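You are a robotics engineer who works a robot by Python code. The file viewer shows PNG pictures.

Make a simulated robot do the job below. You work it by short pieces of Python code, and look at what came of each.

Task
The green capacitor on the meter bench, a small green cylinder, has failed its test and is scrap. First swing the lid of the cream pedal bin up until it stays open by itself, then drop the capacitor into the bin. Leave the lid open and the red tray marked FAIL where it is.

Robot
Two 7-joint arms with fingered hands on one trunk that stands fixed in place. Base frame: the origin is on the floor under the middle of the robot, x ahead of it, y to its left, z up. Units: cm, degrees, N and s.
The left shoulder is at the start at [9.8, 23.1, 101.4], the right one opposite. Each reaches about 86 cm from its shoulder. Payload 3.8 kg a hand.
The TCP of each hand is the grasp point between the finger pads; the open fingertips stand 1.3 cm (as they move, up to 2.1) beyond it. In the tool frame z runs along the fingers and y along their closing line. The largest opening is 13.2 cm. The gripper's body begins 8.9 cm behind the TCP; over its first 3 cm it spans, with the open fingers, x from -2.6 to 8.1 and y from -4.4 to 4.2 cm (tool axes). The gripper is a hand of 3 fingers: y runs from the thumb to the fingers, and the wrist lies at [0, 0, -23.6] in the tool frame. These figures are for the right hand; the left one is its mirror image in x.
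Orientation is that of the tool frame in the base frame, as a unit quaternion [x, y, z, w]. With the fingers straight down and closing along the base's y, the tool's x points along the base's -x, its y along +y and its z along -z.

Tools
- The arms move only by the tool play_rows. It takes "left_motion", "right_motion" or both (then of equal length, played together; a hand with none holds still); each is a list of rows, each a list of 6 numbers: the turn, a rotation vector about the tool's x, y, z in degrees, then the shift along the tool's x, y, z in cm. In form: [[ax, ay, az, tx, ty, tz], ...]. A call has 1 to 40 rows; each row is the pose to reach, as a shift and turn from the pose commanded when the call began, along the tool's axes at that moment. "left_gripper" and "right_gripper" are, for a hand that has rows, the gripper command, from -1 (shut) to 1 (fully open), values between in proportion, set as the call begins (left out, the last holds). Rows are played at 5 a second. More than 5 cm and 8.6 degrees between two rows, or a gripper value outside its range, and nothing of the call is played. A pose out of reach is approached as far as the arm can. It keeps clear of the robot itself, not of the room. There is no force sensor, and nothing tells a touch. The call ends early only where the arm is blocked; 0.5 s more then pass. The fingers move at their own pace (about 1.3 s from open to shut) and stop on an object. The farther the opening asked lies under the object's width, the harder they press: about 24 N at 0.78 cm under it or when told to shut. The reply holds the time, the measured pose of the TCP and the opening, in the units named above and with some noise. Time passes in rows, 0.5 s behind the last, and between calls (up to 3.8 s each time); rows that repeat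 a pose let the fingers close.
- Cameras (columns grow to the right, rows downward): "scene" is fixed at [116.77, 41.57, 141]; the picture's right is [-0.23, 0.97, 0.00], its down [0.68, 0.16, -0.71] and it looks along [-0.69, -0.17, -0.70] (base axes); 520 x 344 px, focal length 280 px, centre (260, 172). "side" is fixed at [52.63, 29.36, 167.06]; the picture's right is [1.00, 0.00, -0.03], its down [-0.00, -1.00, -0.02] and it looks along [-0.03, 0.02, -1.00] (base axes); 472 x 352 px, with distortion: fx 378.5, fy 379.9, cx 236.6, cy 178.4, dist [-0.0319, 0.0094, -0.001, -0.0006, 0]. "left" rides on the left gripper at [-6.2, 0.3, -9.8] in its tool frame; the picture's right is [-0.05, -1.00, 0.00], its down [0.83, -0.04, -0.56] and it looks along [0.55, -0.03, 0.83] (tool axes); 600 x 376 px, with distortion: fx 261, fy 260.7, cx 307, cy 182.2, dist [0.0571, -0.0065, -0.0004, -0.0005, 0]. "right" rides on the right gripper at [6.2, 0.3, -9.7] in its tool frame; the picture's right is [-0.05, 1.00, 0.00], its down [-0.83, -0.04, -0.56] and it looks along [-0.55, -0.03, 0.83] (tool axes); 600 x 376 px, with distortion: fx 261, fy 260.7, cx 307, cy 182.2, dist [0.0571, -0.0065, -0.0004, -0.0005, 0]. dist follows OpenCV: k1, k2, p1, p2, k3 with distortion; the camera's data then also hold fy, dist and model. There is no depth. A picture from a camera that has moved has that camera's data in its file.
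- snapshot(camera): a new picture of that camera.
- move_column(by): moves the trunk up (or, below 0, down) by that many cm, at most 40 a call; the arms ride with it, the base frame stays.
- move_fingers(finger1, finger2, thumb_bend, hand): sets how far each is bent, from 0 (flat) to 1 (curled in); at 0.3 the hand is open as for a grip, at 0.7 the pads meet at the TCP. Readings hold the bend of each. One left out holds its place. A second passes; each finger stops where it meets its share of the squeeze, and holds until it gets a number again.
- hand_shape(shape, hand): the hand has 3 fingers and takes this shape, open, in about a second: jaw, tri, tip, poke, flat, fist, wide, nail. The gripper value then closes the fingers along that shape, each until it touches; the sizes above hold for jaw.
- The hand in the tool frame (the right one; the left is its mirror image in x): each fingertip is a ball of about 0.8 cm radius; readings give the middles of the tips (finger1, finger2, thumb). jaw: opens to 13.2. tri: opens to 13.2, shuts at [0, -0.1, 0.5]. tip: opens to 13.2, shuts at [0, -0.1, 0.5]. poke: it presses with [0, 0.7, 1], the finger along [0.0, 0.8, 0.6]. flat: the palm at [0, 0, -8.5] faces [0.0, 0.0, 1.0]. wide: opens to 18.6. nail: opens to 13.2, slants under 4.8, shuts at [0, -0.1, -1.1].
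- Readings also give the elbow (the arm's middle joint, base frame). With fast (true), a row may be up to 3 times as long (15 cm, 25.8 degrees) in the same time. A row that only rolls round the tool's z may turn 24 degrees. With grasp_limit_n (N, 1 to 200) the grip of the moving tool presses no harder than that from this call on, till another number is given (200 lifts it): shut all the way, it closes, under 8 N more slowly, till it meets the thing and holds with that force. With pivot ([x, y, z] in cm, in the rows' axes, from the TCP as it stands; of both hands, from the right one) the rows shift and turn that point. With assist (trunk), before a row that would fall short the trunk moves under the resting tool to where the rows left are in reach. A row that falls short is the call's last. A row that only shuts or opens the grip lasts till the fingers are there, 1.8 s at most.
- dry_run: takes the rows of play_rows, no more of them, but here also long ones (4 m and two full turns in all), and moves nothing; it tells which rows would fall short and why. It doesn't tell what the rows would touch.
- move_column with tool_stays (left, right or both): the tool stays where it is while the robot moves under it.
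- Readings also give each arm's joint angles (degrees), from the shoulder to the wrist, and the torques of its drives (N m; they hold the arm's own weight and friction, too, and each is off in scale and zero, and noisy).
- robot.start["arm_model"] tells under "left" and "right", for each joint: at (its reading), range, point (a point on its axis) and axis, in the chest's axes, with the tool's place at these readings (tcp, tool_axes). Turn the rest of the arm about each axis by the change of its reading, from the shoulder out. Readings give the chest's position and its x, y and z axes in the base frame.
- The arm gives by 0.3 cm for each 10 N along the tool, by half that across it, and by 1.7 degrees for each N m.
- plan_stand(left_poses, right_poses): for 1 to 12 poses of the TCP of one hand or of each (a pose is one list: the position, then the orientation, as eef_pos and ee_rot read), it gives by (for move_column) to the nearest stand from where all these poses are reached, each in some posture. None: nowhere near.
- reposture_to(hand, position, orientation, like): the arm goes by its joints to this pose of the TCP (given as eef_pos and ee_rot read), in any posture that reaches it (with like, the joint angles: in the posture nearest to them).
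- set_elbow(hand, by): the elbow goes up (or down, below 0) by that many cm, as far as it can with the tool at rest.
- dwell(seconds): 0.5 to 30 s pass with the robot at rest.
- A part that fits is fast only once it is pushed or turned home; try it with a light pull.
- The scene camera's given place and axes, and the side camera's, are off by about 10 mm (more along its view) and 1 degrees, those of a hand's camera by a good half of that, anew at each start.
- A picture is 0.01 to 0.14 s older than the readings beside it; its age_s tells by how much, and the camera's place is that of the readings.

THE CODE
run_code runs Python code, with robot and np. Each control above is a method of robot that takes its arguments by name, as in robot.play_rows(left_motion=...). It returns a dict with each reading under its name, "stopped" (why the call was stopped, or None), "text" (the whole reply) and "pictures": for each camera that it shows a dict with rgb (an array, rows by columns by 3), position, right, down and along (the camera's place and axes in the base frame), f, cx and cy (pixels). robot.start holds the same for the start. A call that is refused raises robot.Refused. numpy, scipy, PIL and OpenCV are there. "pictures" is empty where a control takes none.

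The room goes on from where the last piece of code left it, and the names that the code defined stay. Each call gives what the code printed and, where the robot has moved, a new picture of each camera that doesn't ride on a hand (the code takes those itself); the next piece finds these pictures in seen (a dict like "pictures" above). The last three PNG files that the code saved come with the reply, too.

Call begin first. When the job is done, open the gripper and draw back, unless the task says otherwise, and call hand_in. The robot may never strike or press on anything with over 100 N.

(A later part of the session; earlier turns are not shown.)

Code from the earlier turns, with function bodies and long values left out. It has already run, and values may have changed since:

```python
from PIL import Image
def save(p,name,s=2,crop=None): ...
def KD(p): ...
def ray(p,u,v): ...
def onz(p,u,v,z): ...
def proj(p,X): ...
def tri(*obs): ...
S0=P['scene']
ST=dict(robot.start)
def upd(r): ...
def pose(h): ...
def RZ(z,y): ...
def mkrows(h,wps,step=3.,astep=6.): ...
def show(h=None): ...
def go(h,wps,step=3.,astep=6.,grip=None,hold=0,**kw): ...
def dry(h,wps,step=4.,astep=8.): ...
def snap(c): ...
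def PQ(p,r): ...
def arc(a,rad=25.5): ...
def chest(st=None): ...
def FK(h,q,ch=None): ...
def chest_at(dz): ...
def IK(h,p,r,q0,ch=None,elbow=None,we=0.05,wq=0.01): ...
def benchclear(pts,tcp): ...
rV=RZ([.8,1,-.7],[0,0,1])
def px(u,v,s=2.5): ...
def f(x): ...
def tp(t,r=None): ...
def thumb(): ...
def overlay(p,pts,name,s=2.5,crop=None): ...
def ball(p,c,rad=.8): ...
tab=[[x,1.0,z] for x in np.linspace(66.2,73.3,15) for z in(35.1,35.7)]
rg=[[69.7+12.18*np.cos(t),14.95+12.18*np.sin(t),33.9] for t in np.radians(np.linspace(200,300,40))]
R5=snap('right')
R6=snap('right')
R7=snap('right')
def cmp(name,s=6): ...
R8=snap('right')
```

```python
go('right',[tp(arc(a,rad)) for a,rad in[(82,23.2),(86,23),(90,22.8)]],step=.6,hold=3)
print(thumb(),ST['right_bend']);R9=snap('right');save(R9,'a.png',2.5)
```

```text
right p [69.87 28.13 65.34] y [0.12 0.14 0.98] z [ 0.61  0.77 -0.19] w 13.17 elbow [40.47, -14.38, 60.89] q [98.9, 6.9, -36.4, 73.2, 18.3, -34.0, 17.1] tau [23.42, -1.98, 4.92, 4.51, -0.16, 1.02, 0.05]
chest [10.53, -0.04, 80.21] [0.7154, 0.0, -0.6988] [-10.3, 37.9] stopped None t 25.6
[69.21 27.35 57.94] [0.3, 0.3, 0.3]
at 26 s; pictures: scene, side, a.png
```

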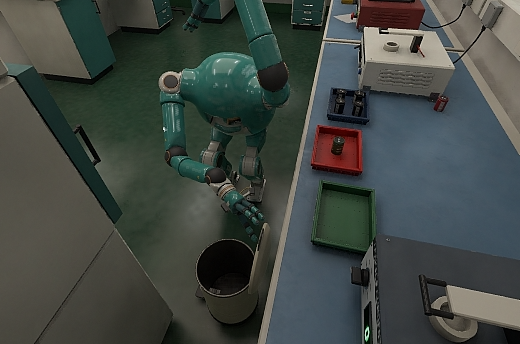

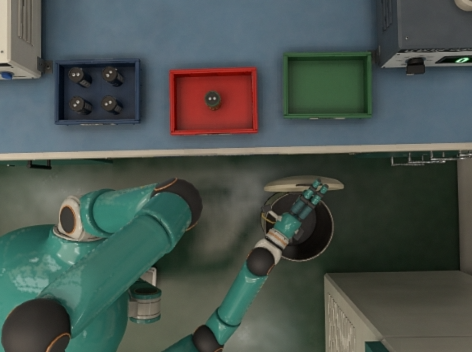

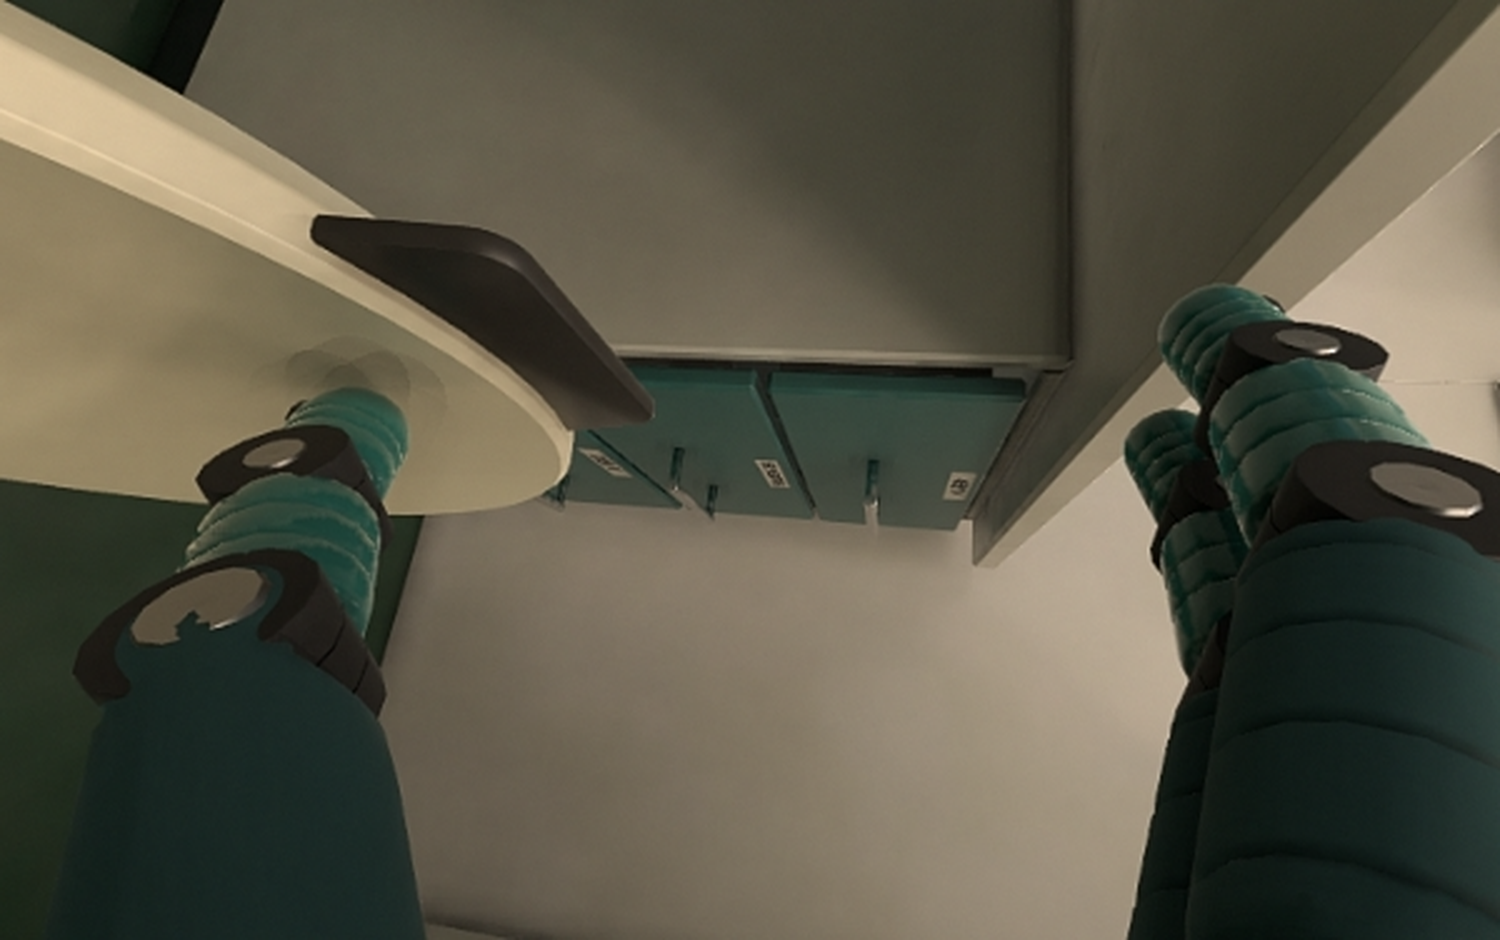

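```python
upd(robot.dwell(seconds=2));R10=snap('right');save(R10,'a.png',2.5)
```

```text
at 28 s; pictures: scene, side, a.png
```

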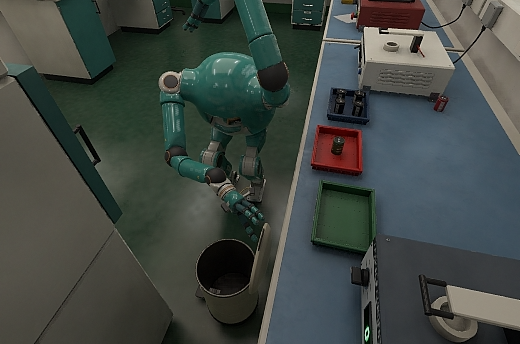

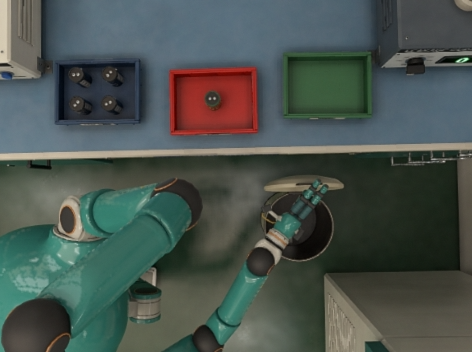

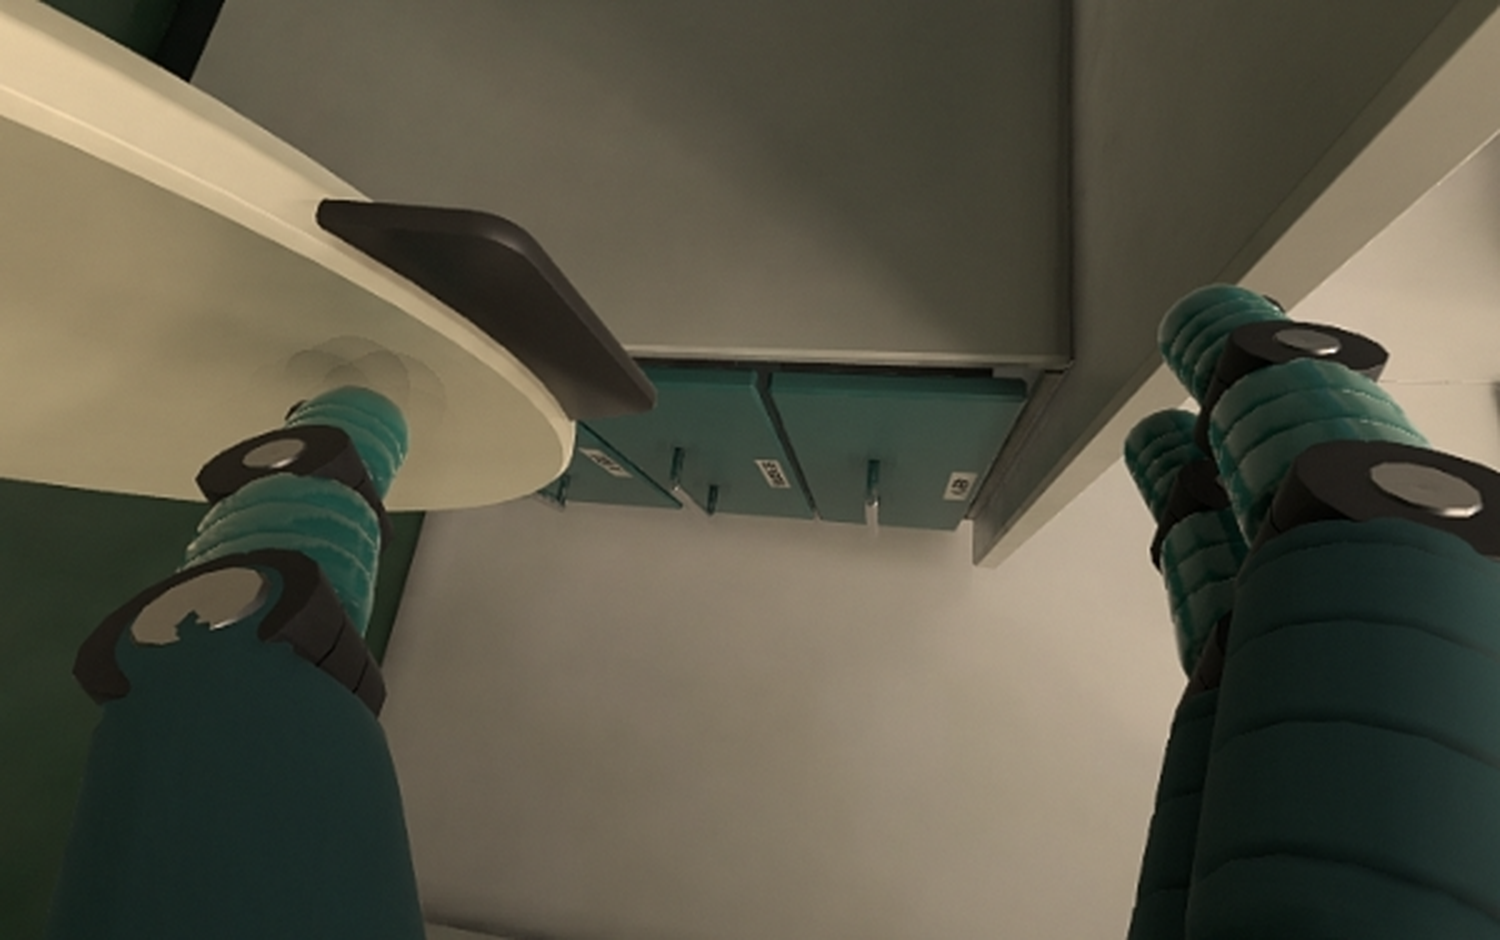

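```python
go('right',[tp(arc(a,rad)) for a,rad in[(94,22.8)]],step=.4,hold=8)
print(thumb(),ST['right_bend']);R11=snap('right');save(R11,'a.png',2.5)
```

```text
right p [69.94 29.49 65.11] y [0.12 0.16 0.98] z [ 0.61  0.76 -0.2 ] w 13.19 elbow [39.99, -12.99, 61.97] q [100.6, 4.8, -36.5, 69.8, 17.3, -33.8, 17.1] tau [23.26, -5.8, 2.58, 4.77, 0.49, 1.38, 0.23]
chest [10.52, -0.07, 80.22] [0.7155, 0.0003, -0.6986] [-10.3, 37.9] stopped None t 30.3
[69.28 28.56 57.73] [0.3, 0.3, 0.29]
at 30 s; pictures: scene, side, a.png
```

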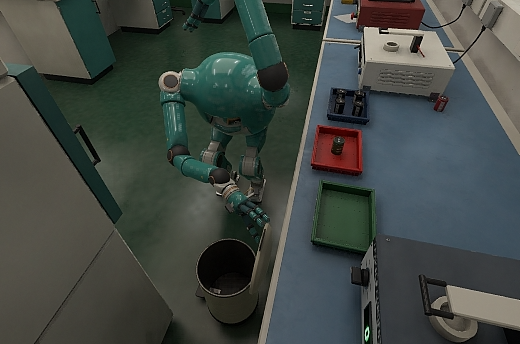

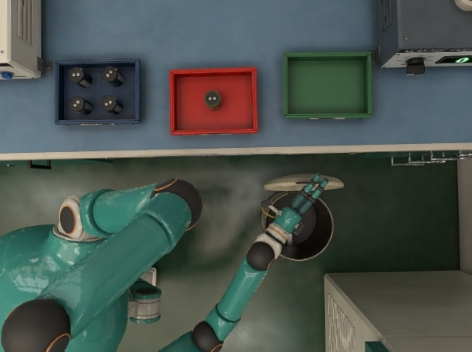

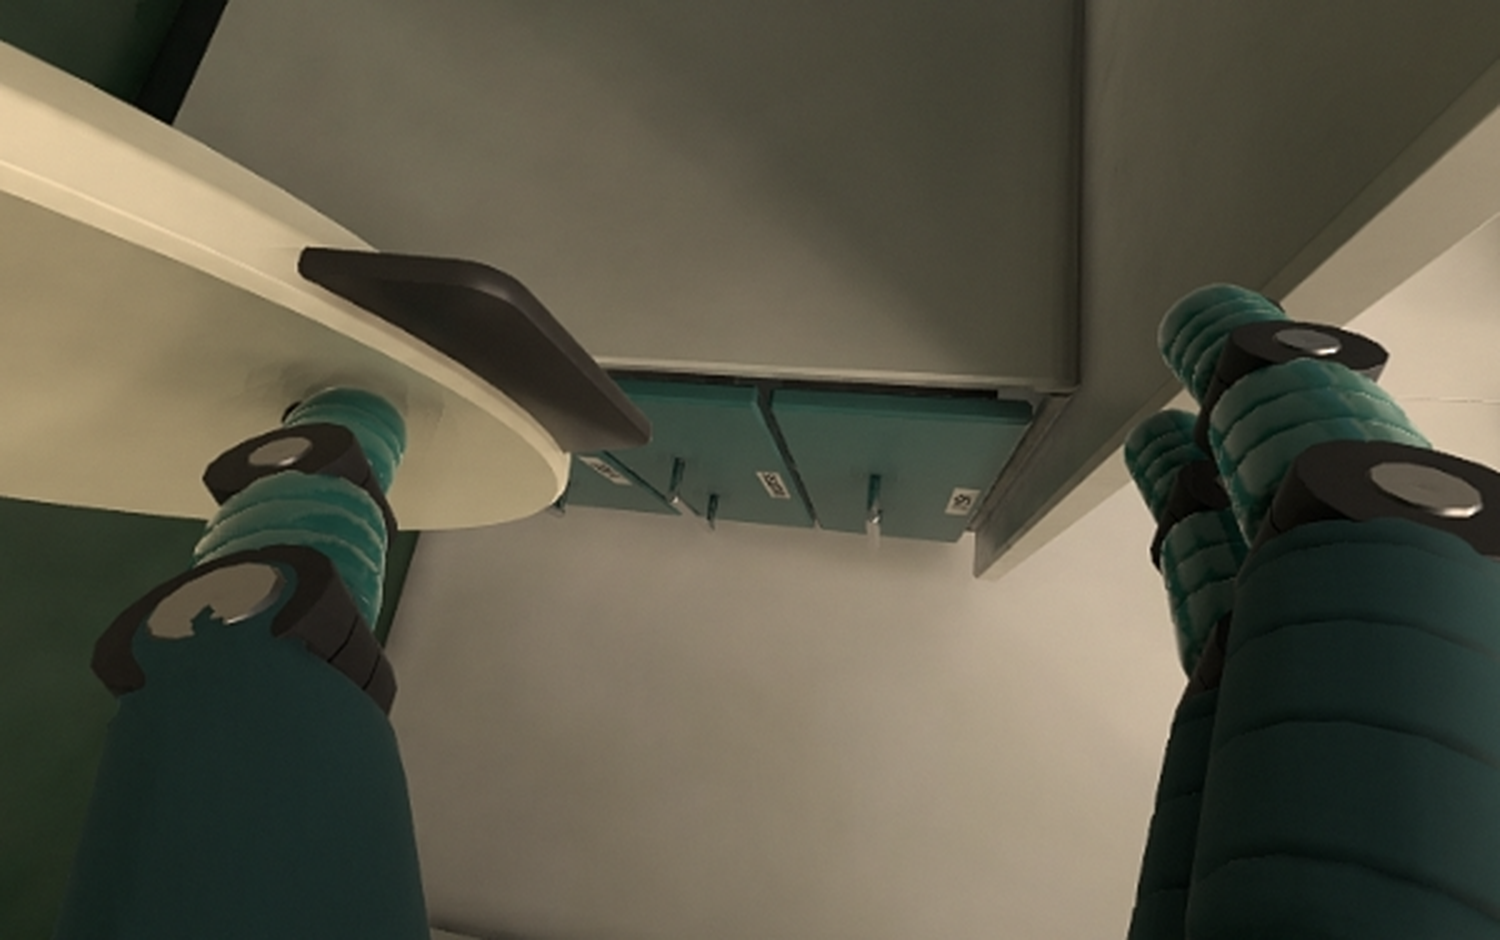

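```python
go('right',[tp([69.2,26.5,57.8]),tp([69,24,57.8])],step=.5,hold=2)
R12=snap('right');save(R12,'a.png',2)
upd(robot.dwell(seconds=3));R13=snap('right');save(R13,'b.png',2)
```

```text
right p [69.51 25.02 64.93] y [0.12 0.14 0.98] z [ 0.61  0.77 -0.18] w 13.19 elbow [40.18, -17.27, 59.73] q [95.5, 11.0, -35.9, 80.1, 19.9, -35.7, 16.3] tau [24.36, -0.98, 5.22, 4.14, -0.11, 1.09, 0.03]
chest [10.54, -0.04, 80.21] [0.7153, 0.0, -0.6988] [-10.3, 37.9] stopped None t 33.0
at 36 s; pictures: scene, side, a.png, b.png
```

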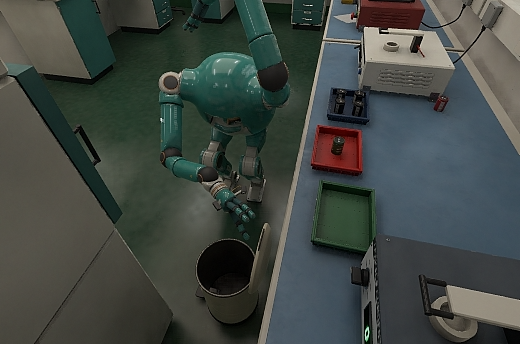

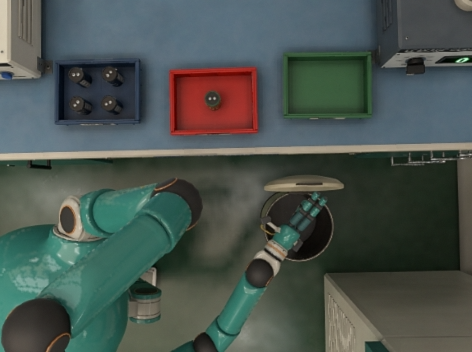

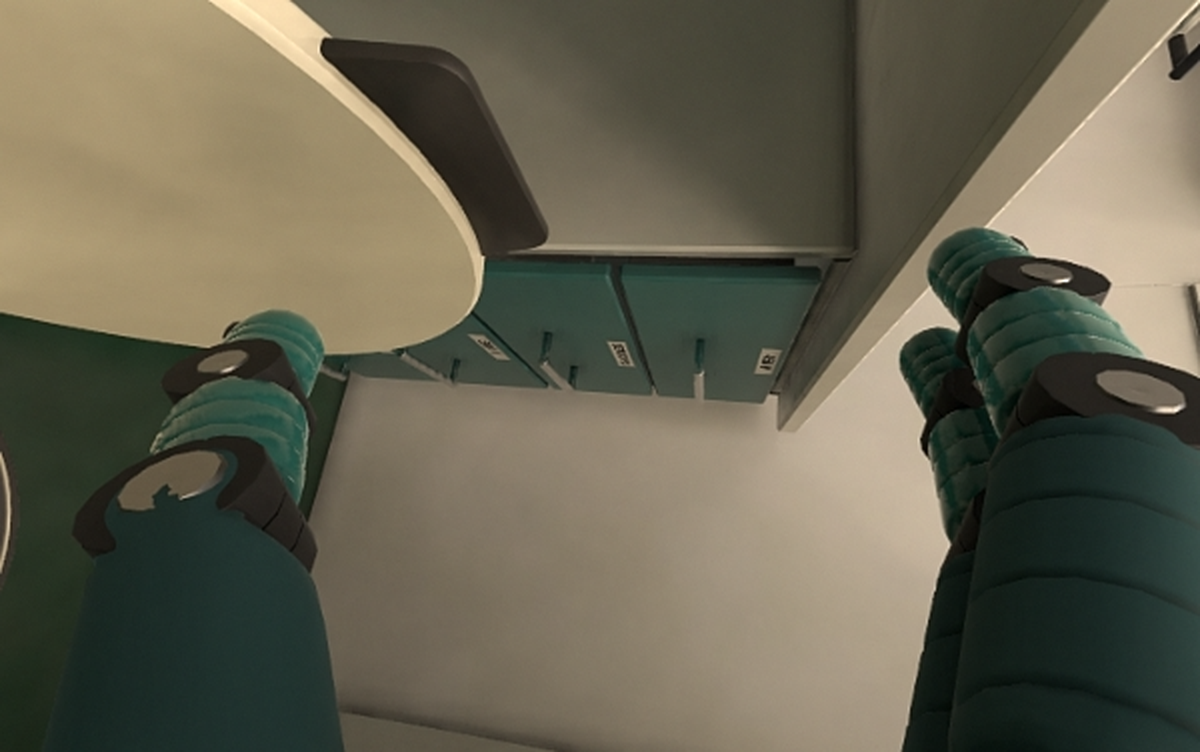

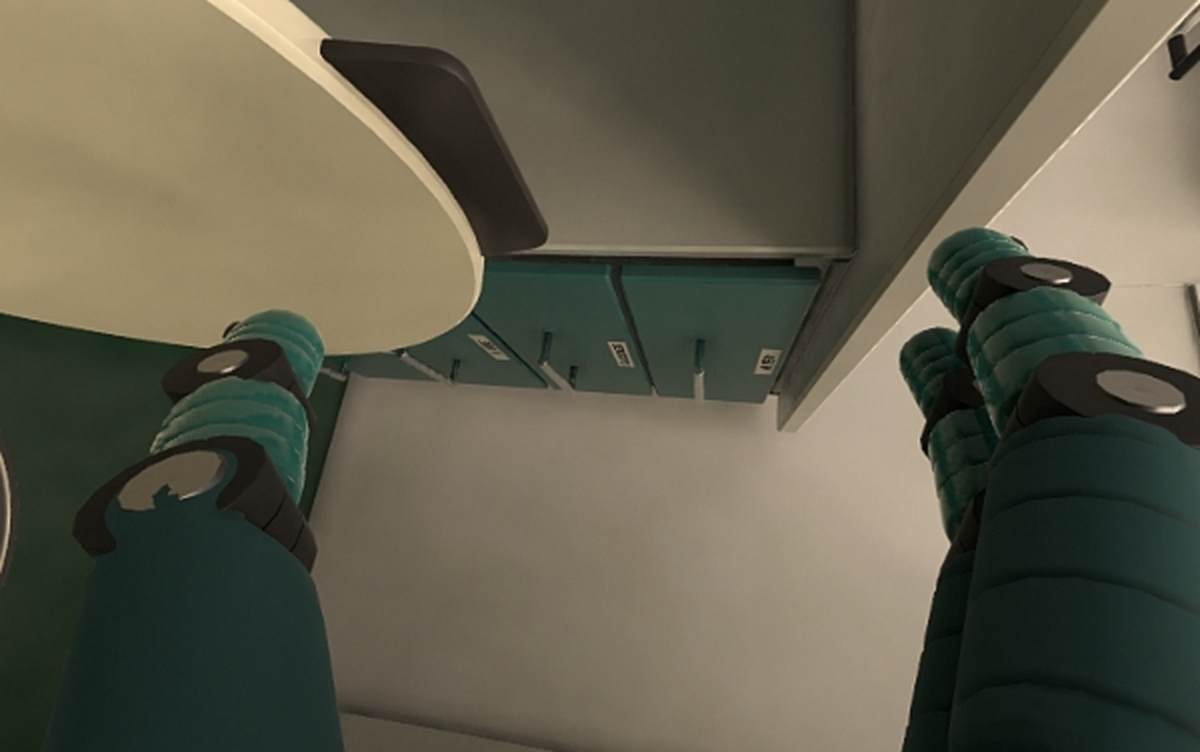

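```python
go('right',[([65,10,65],None),([56,-10,62],None),([50,-20,60],rV)],step=3)
r=upd(robot.move_column(by=20));show()
save(snap('side'),'a.png',3)
```

```text
right p [ 50.01 -19.95  59.91] y [0.29 0.37 0.88] z [ 0.55  0.69 -0.47] w 13.19 elbow [16.66, -56.2, 79.83] q [-1.3, 95.3, 26.4, 136.3, 80.2, -12.0, -1.8] tau [5.0, 10.19, 7.37, 0.4, 0.05, 1.09, 0.09]
chest [10.52, -0.06, 80.14] [0.7149, 0.0001, -0.6992] [-10.3, 37.9] stopped None t 40.2
left p [ 22.53  -6.16 134.23] y [ 0.66  0.24 -0.71] z [-0.25 -0.82 -0.51] w 13.19 elbow [35.95, 27.13, 120.66] q [150.8, 42.0, -21.3, 87.7, -52.3, 85.9, -23.0] tau [10.43, 2.2, 3.13, -2.43, -0.15, -0.72, -0.01]
right p [ 49.89 -19.98  79.83] y [0.3  0.37 0.88] z [ 0.55  0.69 -0.48] w 13.19 elbow [16.1, -55.29, 99.73] q [31.4, 95.4, -16.6, 128.7, 91.3, -12.7, -11.7] tau [8.25, 16.29, 8.3, 0.48, 0.09, 1.04, 0.08]
chest [5.56, 0.04, 100.56] [0.8458, 0.0, -0.5335] [-30.3, 17.9] stopped None t 43.6
at 44 s; pictures: scene, side, a.png
```

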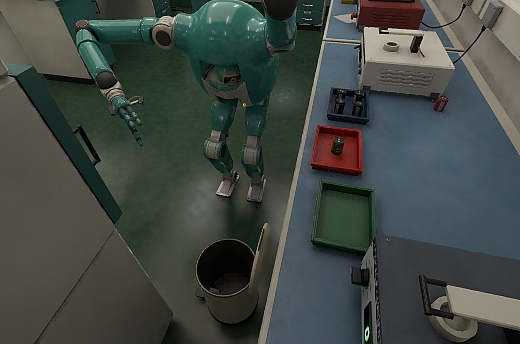

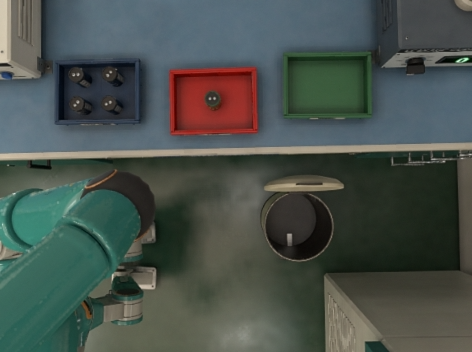

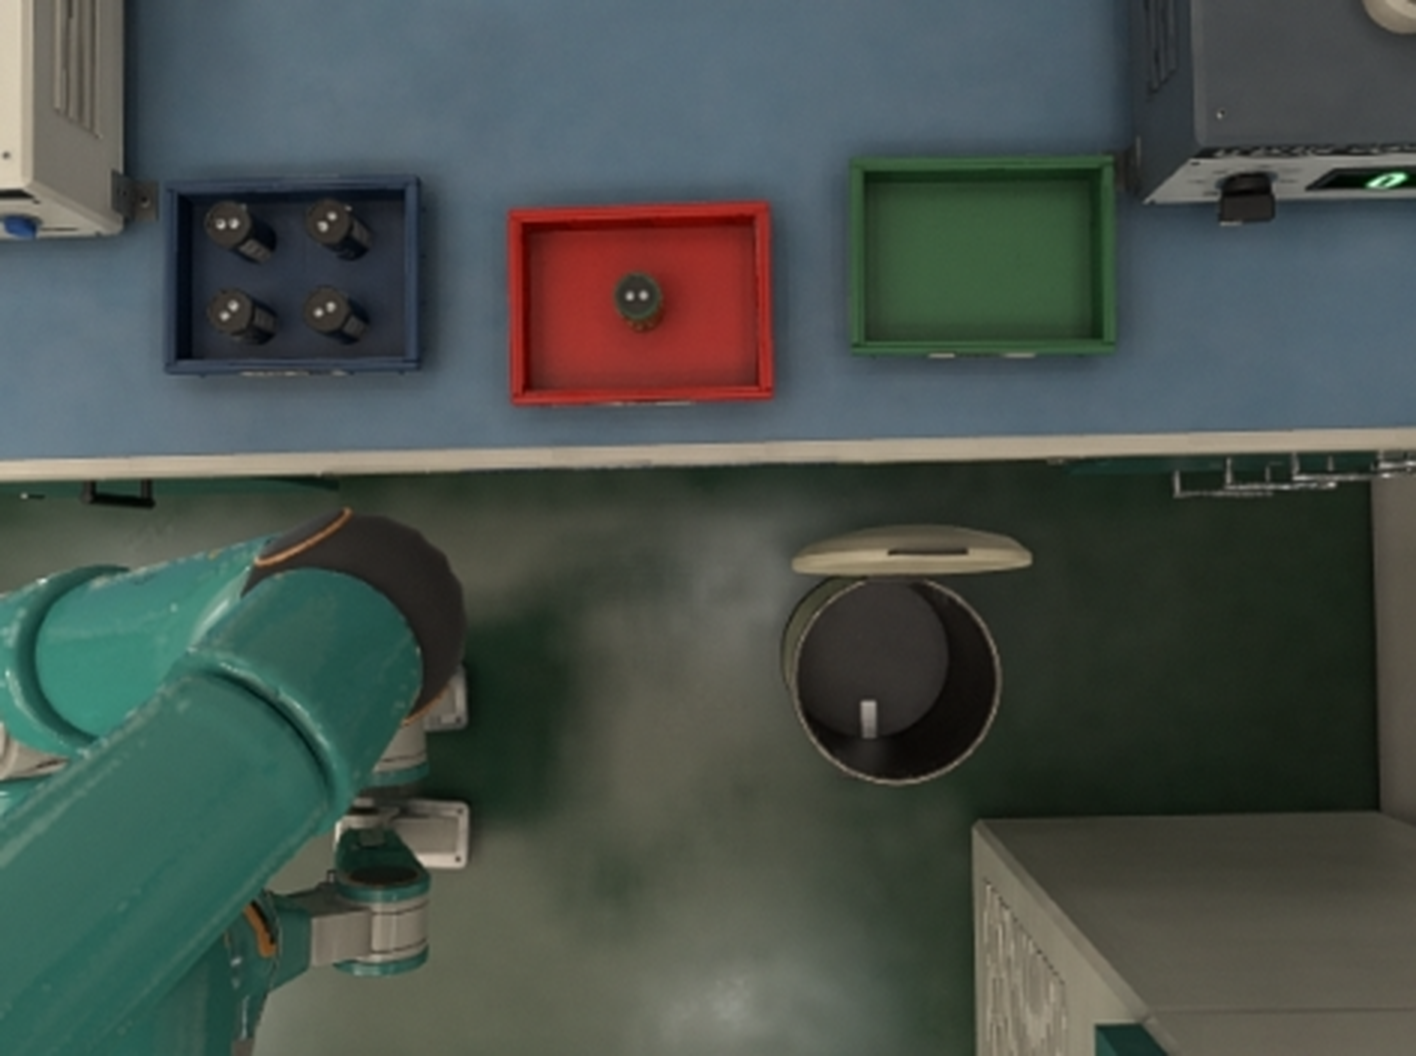

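```python
C=np.array([45.3,48.4,85.])
for dz in(1,8,15):
  for z,y in[([0,0,-1],[0,1,0]),([0,0,-1],[-.56,.83,0]),([0,0,-1],[-1,0,0]),([.2,.15,-1],[-.56,.83,0])]:
    for hz in(0,14):
        q,e,an,pts=IK('left',C+[0,0,hz],RZ(z,y),[110,70,-80,90,-20,70,0],chest_at(dz))
        print(dz,z,y,hz,q.round(),round(e,1),round(an,1),'el',pts[3],benchclear(pts,C+[0,0,30])[:2])
```

```text
1 [0, 0, -1] [0, 1, 0] 0 [110. 111. -77. 101. -75.  88. -73.] 0.0 0.0 el [ 15.96  54.16 109.06] [10.6, 15.1]
1 [0, 0, -1] [0, 1, 0] 14 [126. 106. -68.  89. -74. 113. -74.] 0.0 0.0 el [ 18.5   53.24 110.25] [11.5, 16.8]
1 [0, 0, -1] [-0.56, 0.83, 0] 0 [110. 111. -76. 101. -75.  88. -39.] 0.0 0.0 el [ 15.97  54.16 109.06] [10.6, 15.1]
1 [0, 0, -1] [-0.56, 0.83, 0] 14 [126. 106. -69.  89. -74. 113. -40.] 0.0 0.0 el [ 18.5   53.23 110.26] [11.5, 16.8]
1 [0, 0, -1] [-1, 0, 0] 0 [110. 111. -76. 101. -75.  88.  17.] 0.0 0.0 el [ 15.96  54.16 109.06] [10.6, 15.1]
1 [0, 0, -1] [-1, 0, 0] 14 [126. 106. -69.  89. -74. 113.  16.] 0.0 0.0 el [ 18.49  53.23 110.27] [11.5, 16.8]
1 [0.2, 0.15, -1] [-0.56, 0.83, 0] 0 [107. 118. -74. 115. -86.  78. -30.] 0.0 0.0 el [ 12.41  54.33 110.05] [10.9, 14.4]
1 [0.2, 0.15, -1] [-0.56, 0.83, 0] 14 [121. 113. -62. 104. -81. 104. -35.] 0.0 0.0 el [ 14.71  54.03 110.28] [11.3, 16.8]
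8 [0, 0, -1] [0, 1, 0] 0 [104. 106. -85. 100. -77.  77. -73.] 0.0 0.0 el [ 16.61  54.   114.89] [16.8, 15.1]
8 [0, 0, -1] [0, 1, 0] 14 [116. 107. -75.  94. -74. 100. -74.] 0.0 0.0 el [ 16.48  53.58 116.55] [17.7, 23.0]
8 [0, 0, -1] [-0.56, 0.83, 0] 0 [104. 106. -85. 100. -77.  77. -39.] 0.0 0.0 el [ 16.61  53.99 114.9 ] [16.8, 15.1]
8 [0, 0, -1] [-0.56, 0.83, 0] 14 [116. 107. -75.  94. -74. 100. -40.] 0.0 0.0 el [ 16.48  53.58 116.56] [17.7, 23.1]
8 [0, 0, -1] [-1, 0, 0] 0 [104. 106. -86. 100. -77.  77.  17.] 0.0 0.0 el [ 16.61  53.99 114.91] [16.8, 15.1]
8 [0, 0, -1] [-1, 0, 0] 14 [117. 107. -76.  94. -74. 100.  16.] 0.0 0.0 el [ 16.47  53.57 116.58] [17.7, 23.1]
8 [0.2, 0.15, -1] [-0.56, 0.83, 0] 0 [101. 112. -83. 115. -92.  67. -27.] 0.0 0.0 el [ 13.47  54.41 115.78] [17.0, 14.4]
8 [0.2, 0.15, -1] [-0.56, 0.83, 0] 14 [113. 113. -71. 108. -83.  91. -33.] 0.0 0.0 el [ 12.72  54.19 116.92] [17.6, 23.4]
15 [0, 0, -1] [0, 1, 0] 0 [ 98.  99. -94.  97. -79.  66. -73.] 0.0 0.0 el [ 18.16  53.48 120.1 ] [22.8, 15.1]
15 [0, 0, -1] [0, 1, 0] 14 [109. 104. -83.  95. -75.  88. -74.] 0.0 0.0 el [ 15.85  53.58 122.74] [23.9, 29.1]
15 [0, 0, -1] [-0.56, 0.83, 0] 0 [ 99.  99. -94.  97. -78.  66. -39.] 0.0 0.0 el [ 18.19  53.46 120.16] [22.8, 15.1]
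15 [0, 0, -1] [-0.56, 0.83, 0] 14 [109. 104. -83.  95. -75.  88. -41.] 0.0 0.0 el [ 15.85  53.57 122.77] [23.9, 29.1]
15 [0, 0, -1] [-1, 0, 0] 0 [100.  99. -96.  97. -78.  66.  16.] 0.0 0.0 el [ 18.23  53.42 120.27] [22.9, 15.1]
15 [0, 0, -1] [-1, 0, 0] 14 [110. 104. -84.  95. -75.  88.  15.] 0.0 0.0 el [ 15.85  53.56 122.81] [24.0, 29.1]
15 [0.2, 0.15, -1] [-0.56, 0.83, 0] 0 [ 96. 104. -93. 111. -98.  58. -22.] 0.0 0.1 el [ 15.4   54.18 120.88] [23.0, 14.4]
15 [0.2, 0.15, -1] [-0.56, 0.83, 0] 14 [106. 111. -80. 110. -87.  79. -31.] 0.0 0.0 el [ 12.32  54.22 123.23] [23.9, 28.4]
at 44 s; pictures: none, as the robot has not moved
```

```python
upd(robot.move_column(by=13));show()
rG=RZ([0,0,-1],[-1,0,0]);pA=np.array([45.3,48.4,104.])
q,e,an,pts=IK('left',pA,rG,[112,104,-82,93,-75,95,15]);print(q,e,an,pts[3])
upd(robot.reposture_to(hand='left',position=pA.tolist(),orientation=rG.as_quat().tolist(),like=q.tolist()));show()
L1=snap('left');save(L1,'a.png',2.5)
```

```text
left p [ 22.67  -6.17 147.08] y [ 0.65  0.24 -0.72] z [-0.25 -0.83 -0.5 ] w 13.19 elbow [32.79, 28.16, 133.49] q [134.6, 41.3, -21.0, 84.7, -50.9, 85.8, -29.1] tau [10.8, 2.07, 3.61, -2.08, -0.07, -0.65, 0.01]
right p [ 49.9  -20.13  92.75] y [0.3  0.37 0.88] z [ 0.55  0.69 -0.48] w 13.19 elbow [12.87, -54.65, 104.56] q [28.2, 76.8, -16.8, 121.9, 88.9, -29.8, -16.8] tau [11.13, 15.46, 9.02, 1.58, 0.15, 0.84, 0.09]
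chest [2.03, -0.08, 113.57] [0.9458, 0.0, -0.3247] [-43.3, 4.9] stopped None t 45.8
[110.47 101.04 -83.26  90.62 -73.65  95.26  14.33] 0.0011819243213124523 0.002377345192189343 [ 15.96  52.97 124.07]
left p [ 45.32  48.44 103.92] y [-1.  0.  0.] z [ 0. -0. -1.] w 13.19 elbow [16.0, 52.78, 124.02] q [110.2, 100.8, -83.4, 90.4, -73.6, 95.0, 14.2] tau [8.17, 1.4, 7.05, -0.9, -0.05, 0.19, 0.01]
right p [ 49.99 -19.95  92.79] y [0.3  0.37 0.88] z [ 0.55  0.69 -0.48] w 13.19 elbow [13.2, -54.28, 104.15] q [27.9, 76.1, -16.3, 121.7, 88.5, -30.5, -16.9] tau [10.88, 14.29, 8.7, 1.15, 0.12, 0.93, 0.02]
chest [1.95, -0.09, 113.72] [0.9472, 0.0001, -0.3205] [-43.3, 4.9] stopped None t 48.6
at 49 s; pictures: scene, side, a.png
```

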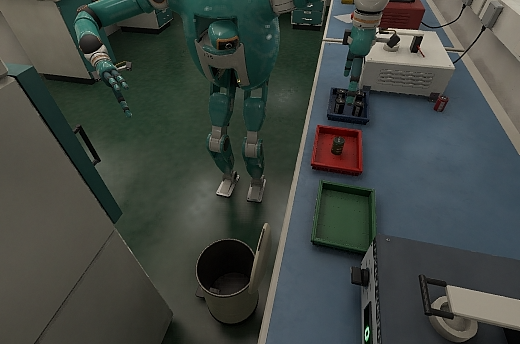

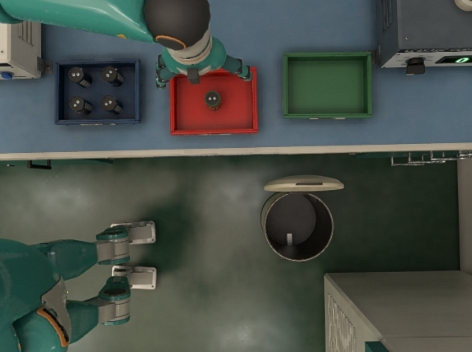

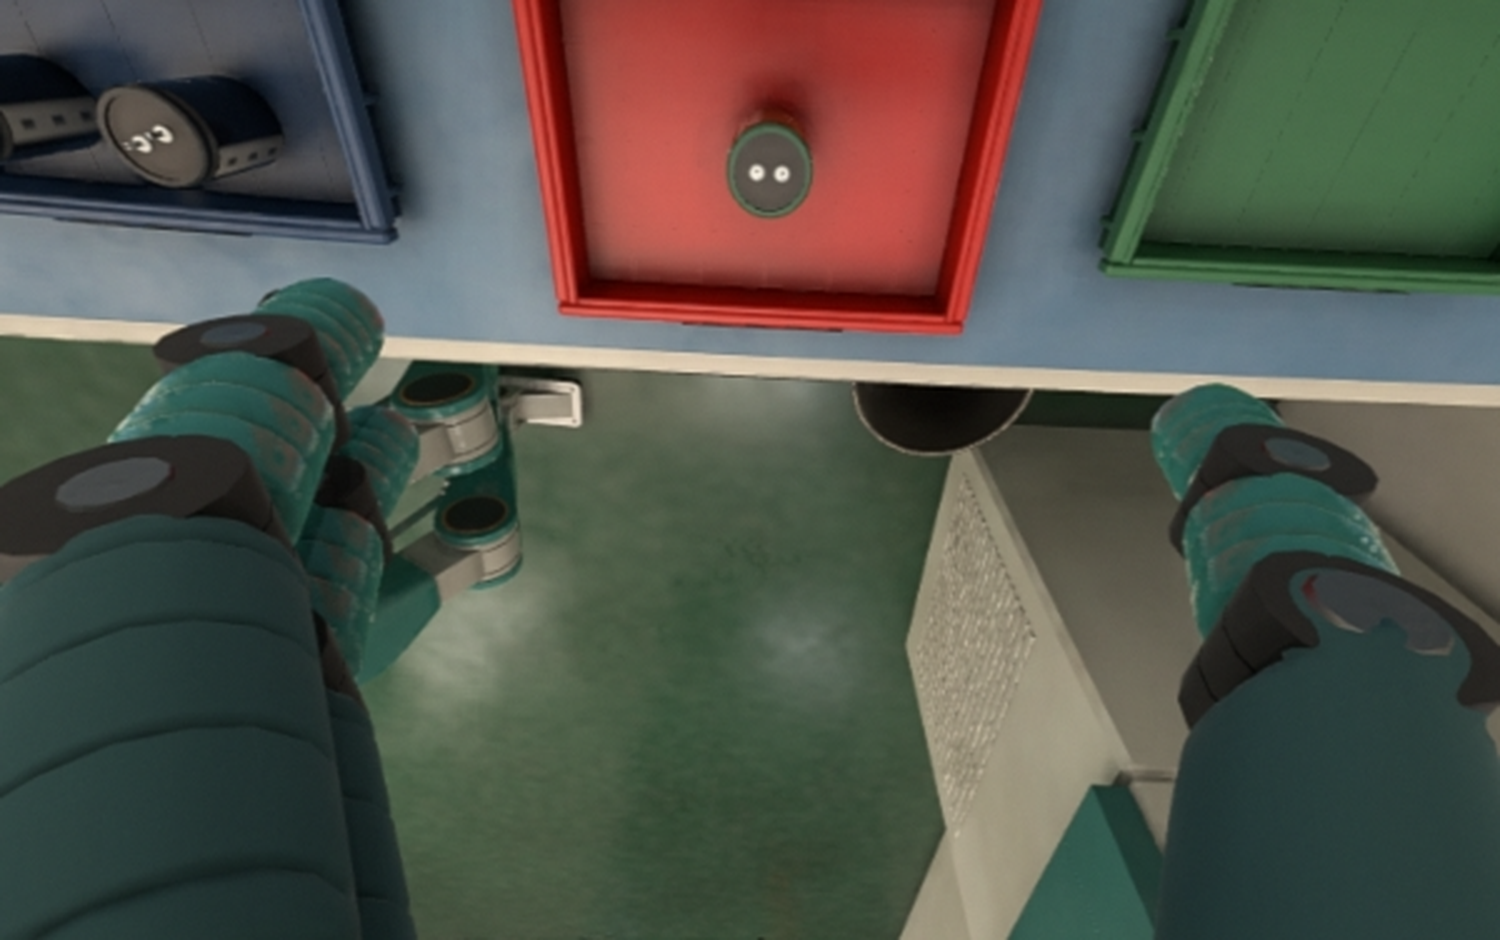

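```python
go('left',[([45.3,56,97],rG)],step=2.5,hold=1)
L2=snap('left');save(L2,'a.png',2.5)
print(onz(L1,*px(769,172),87.5),tri((L1,*px(769,172)),(S0,1017/3,419/3)))
```

```text
left p [45.26 56.03 97.08] y [-1.  0.  0.] z [-0.  0. -1.] w 13.19 elbow [15.7, 53.65, 122.74] q [100.3, 101.5, -87.1, 81.2, -73.8, 85.0, 0.8] tau [7.51, 4.62, 6.39, -1.0, -0.1, 0.02, 0.02]
chest [1.98, -0.07, 113.72] [0.9472, 0.0, -0.3208] [-43.3, 4.9] stopped None t 50.0
[45.5  49.88 87.5 ] (array([45.4 , 49.59, 88.06]), [0.39, 0.39])
at 50 s; pictures: scene, side, a.png
```

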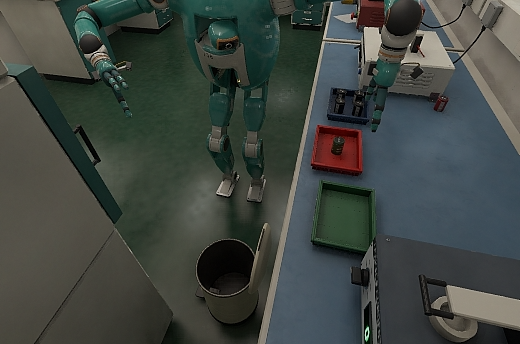

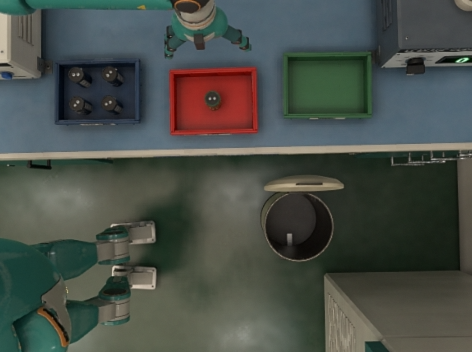

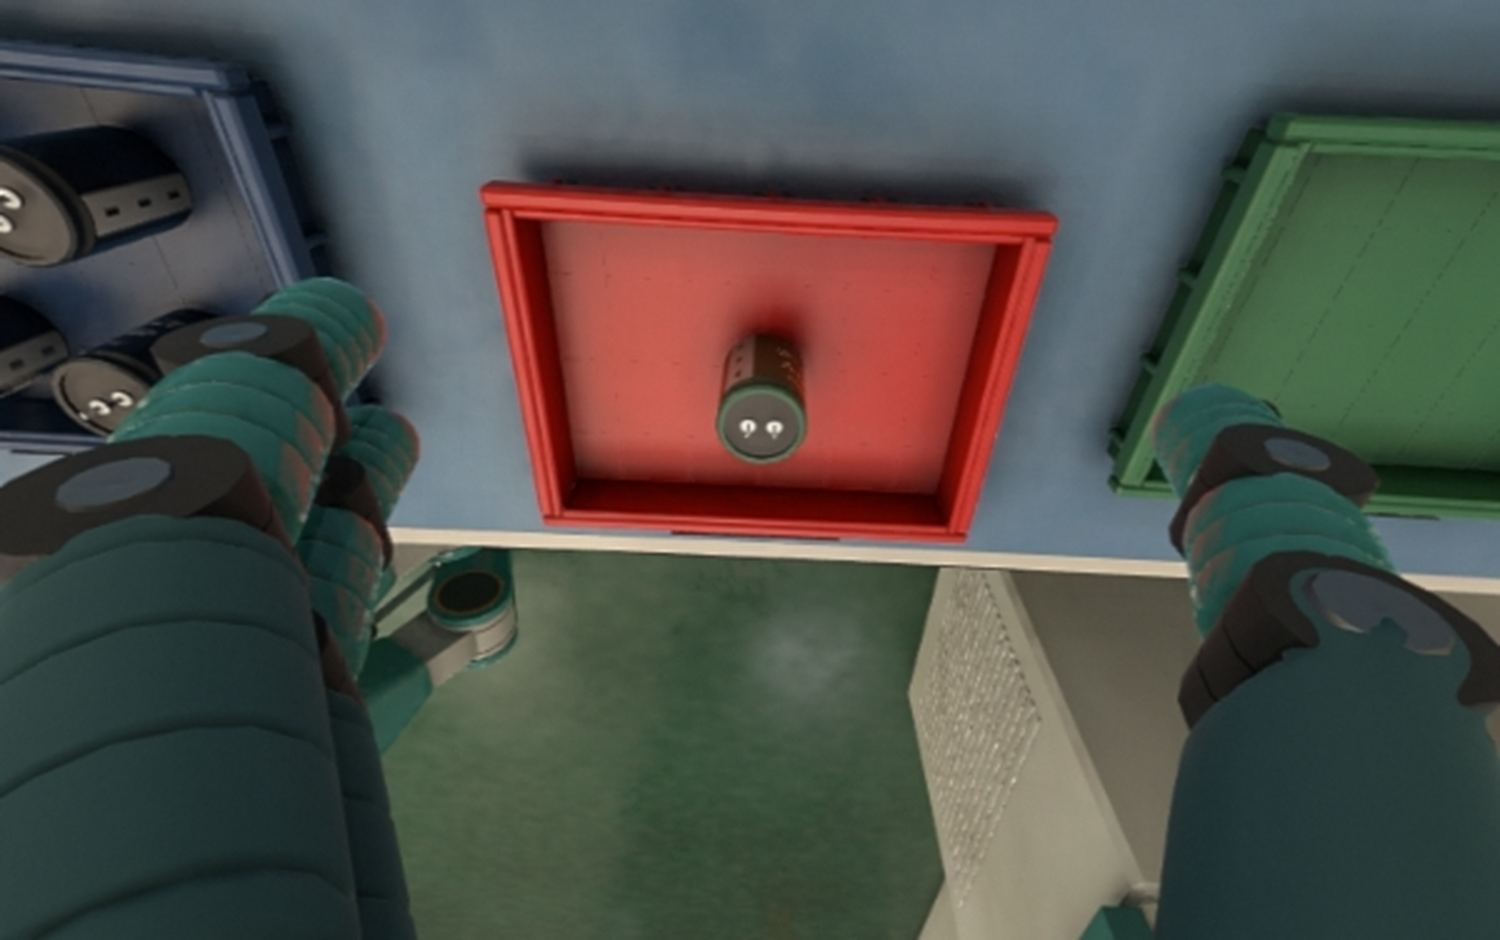

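```python
top,e=tri((L1,*px(769,170)),(L2,*px(762,425)));print('top',top,e)
print('dia',np.linalg.norm(onz(L2,*px(717,423),top[2])-onz(L2,*px(806,427),top[2])))
print('rim',tri((L1,*px(559,314)),(L2,*px(545,524))),tri((L1,*px(962,332)),(L2,*px(966,541))))
print('floor',tri((L1,*px(591,277)),(L2,*px(577,479))),tri((L1,*px(935,294)),(L2,*px(936,494))))
p,r=pose('left');print(proj(L2,p+r.apply(ST['left_fingertips']))*2.5)
go('left',[([top[0],top[1],92.5],rG)],step=2,grip=0.15,hold=3)
L3=snap('left');p,r=pose('left');tips=p+r.apply(ST['left_fingertips']);print(tips)
overlay(L3,sum([ball(L3,t) for t in tips],[])+[top+1.65*np.array([np.cos(t),np.sin(t),0]) for t in np.linspace(0,6.28,30)],'a.png',2.5)
```

```text
top [45.48 49.6  85.56] [0.04, 0.04]
dia 3.3634232551308
rim (array([35.61, 42.08, 82.88]), [0.02, 0.02]) (array([55.48, 42.15, 82.96]), [0.03, 0.03])
floor (array([36.8 , 43.34, 80.94]), [0.08, 0.08]) (array([54.34, 43.26, 80.81]), [0.06, 0.06])
[[ 313.62  346.02]
 [ 355.84  465.24]
 [1174.2   448.65]]
left p [45.51 49.59 92.37] y [-1.  0. -0.] z [-0. -0. -1.] w 7.41 elbow [16.44, 53.47, 121.92] q [96.7, 99.6, -87.4, 92.9, -75.7, 77.5, 13.0] tau [8.86, 5.03, 6.68, -1.26, 0.02, 0.12, -0.05]
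chest [1.96, -0.09, 113.72] [0.9472, 0.0, -0.3206] [-43.3, 4.9] stopped None t 51.7
[[41.17 50.81 91.91]
 [41.17 48.42 91.88]
 [50.14 49.5  91.95]]
at 52 s; pictures: scene, side, a.png
```

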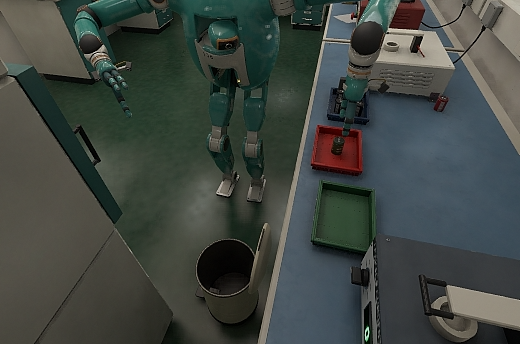

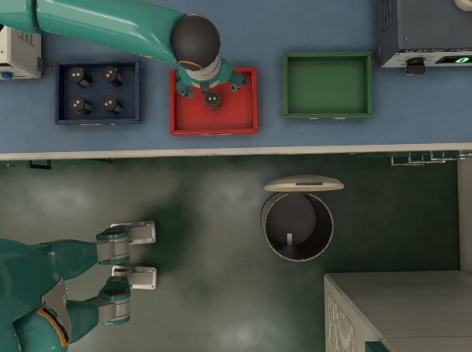

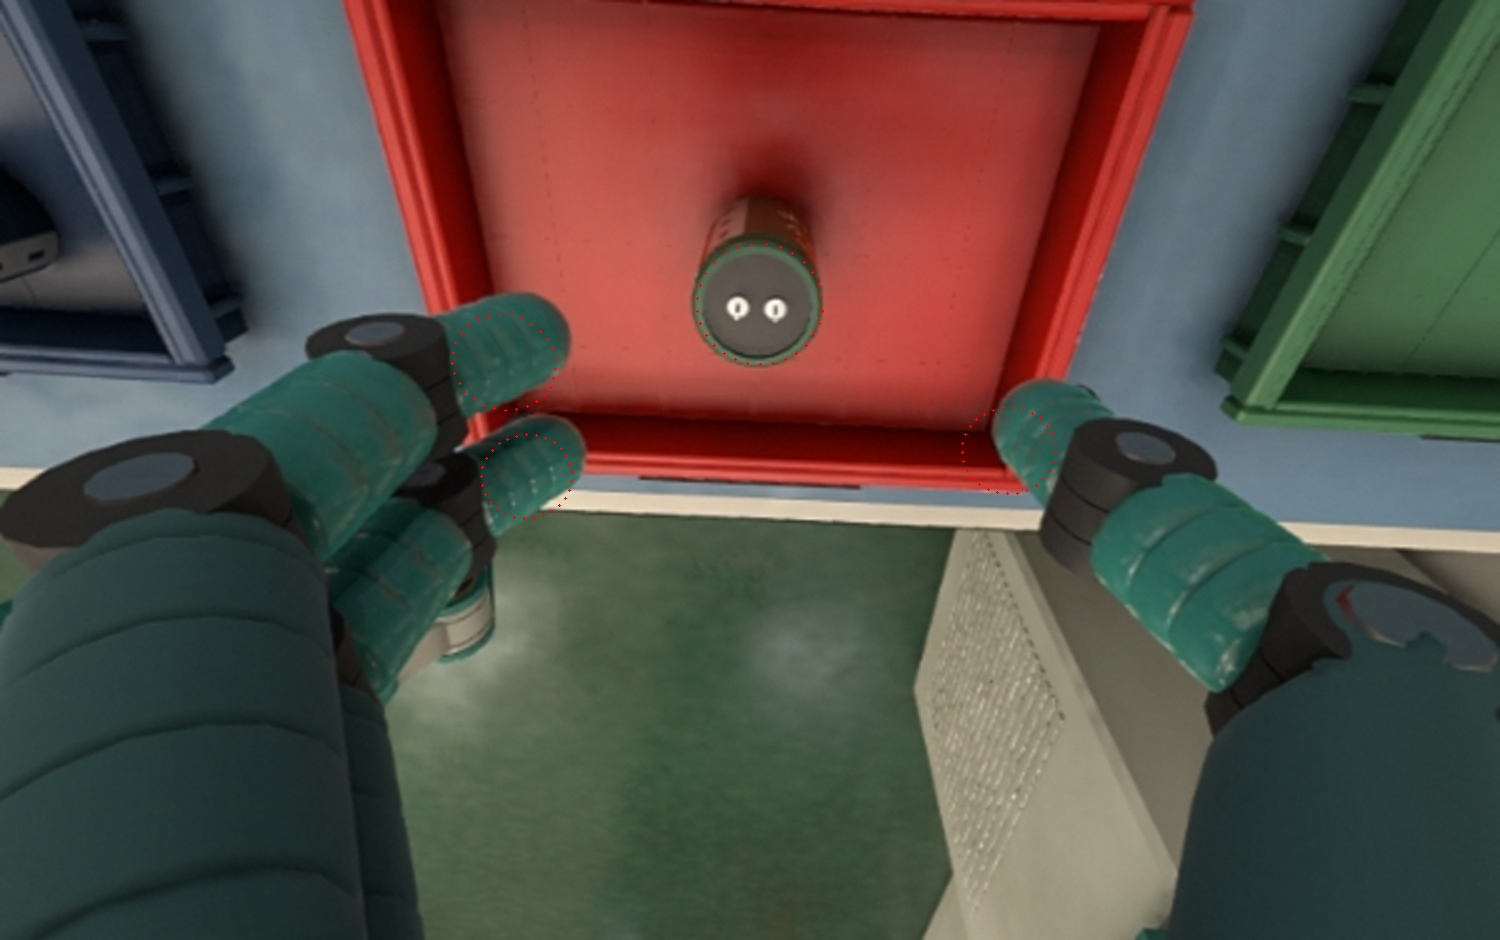

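```python
o,d=ray(L2,*px(765,331));print('bottom',o+d*(top[1]+1.68-o[1])/d[1])
o,d=ray(L3,*px(762,196));print('bottom',o+d*(top[1]+1.68-o[1])/d[1])
go('left',[([45.15,49.35,90],rG),([45.15,49.35,83.6],rG)],step=1.2,hold=1)
L4=snap('left');save(L4,'a.png',2.5)
```

```text
bottom [45.44 51.28 80.53]
bottom [45.44 51.28 80.54]
left p [45.23 49.29 83.69] y [-1.  0.  0.] z [-0. -0. -1.] w 7.42 elbow [18.36, 53.4, 119.68] q [87.8, 94.6, -91.9, 92.1, -78.2, 64.3, 14.2] tau [8.81, 6.84, 6.18, -0.71, -0.07, 0.02, 0.03]
chest [1.71, 0.04, 114.09] [0.9507, 0.0, -0.3102] [-43.3, 4.9] stopped None t 53.8
at 54 s; pictures: scene, side, a.png
```

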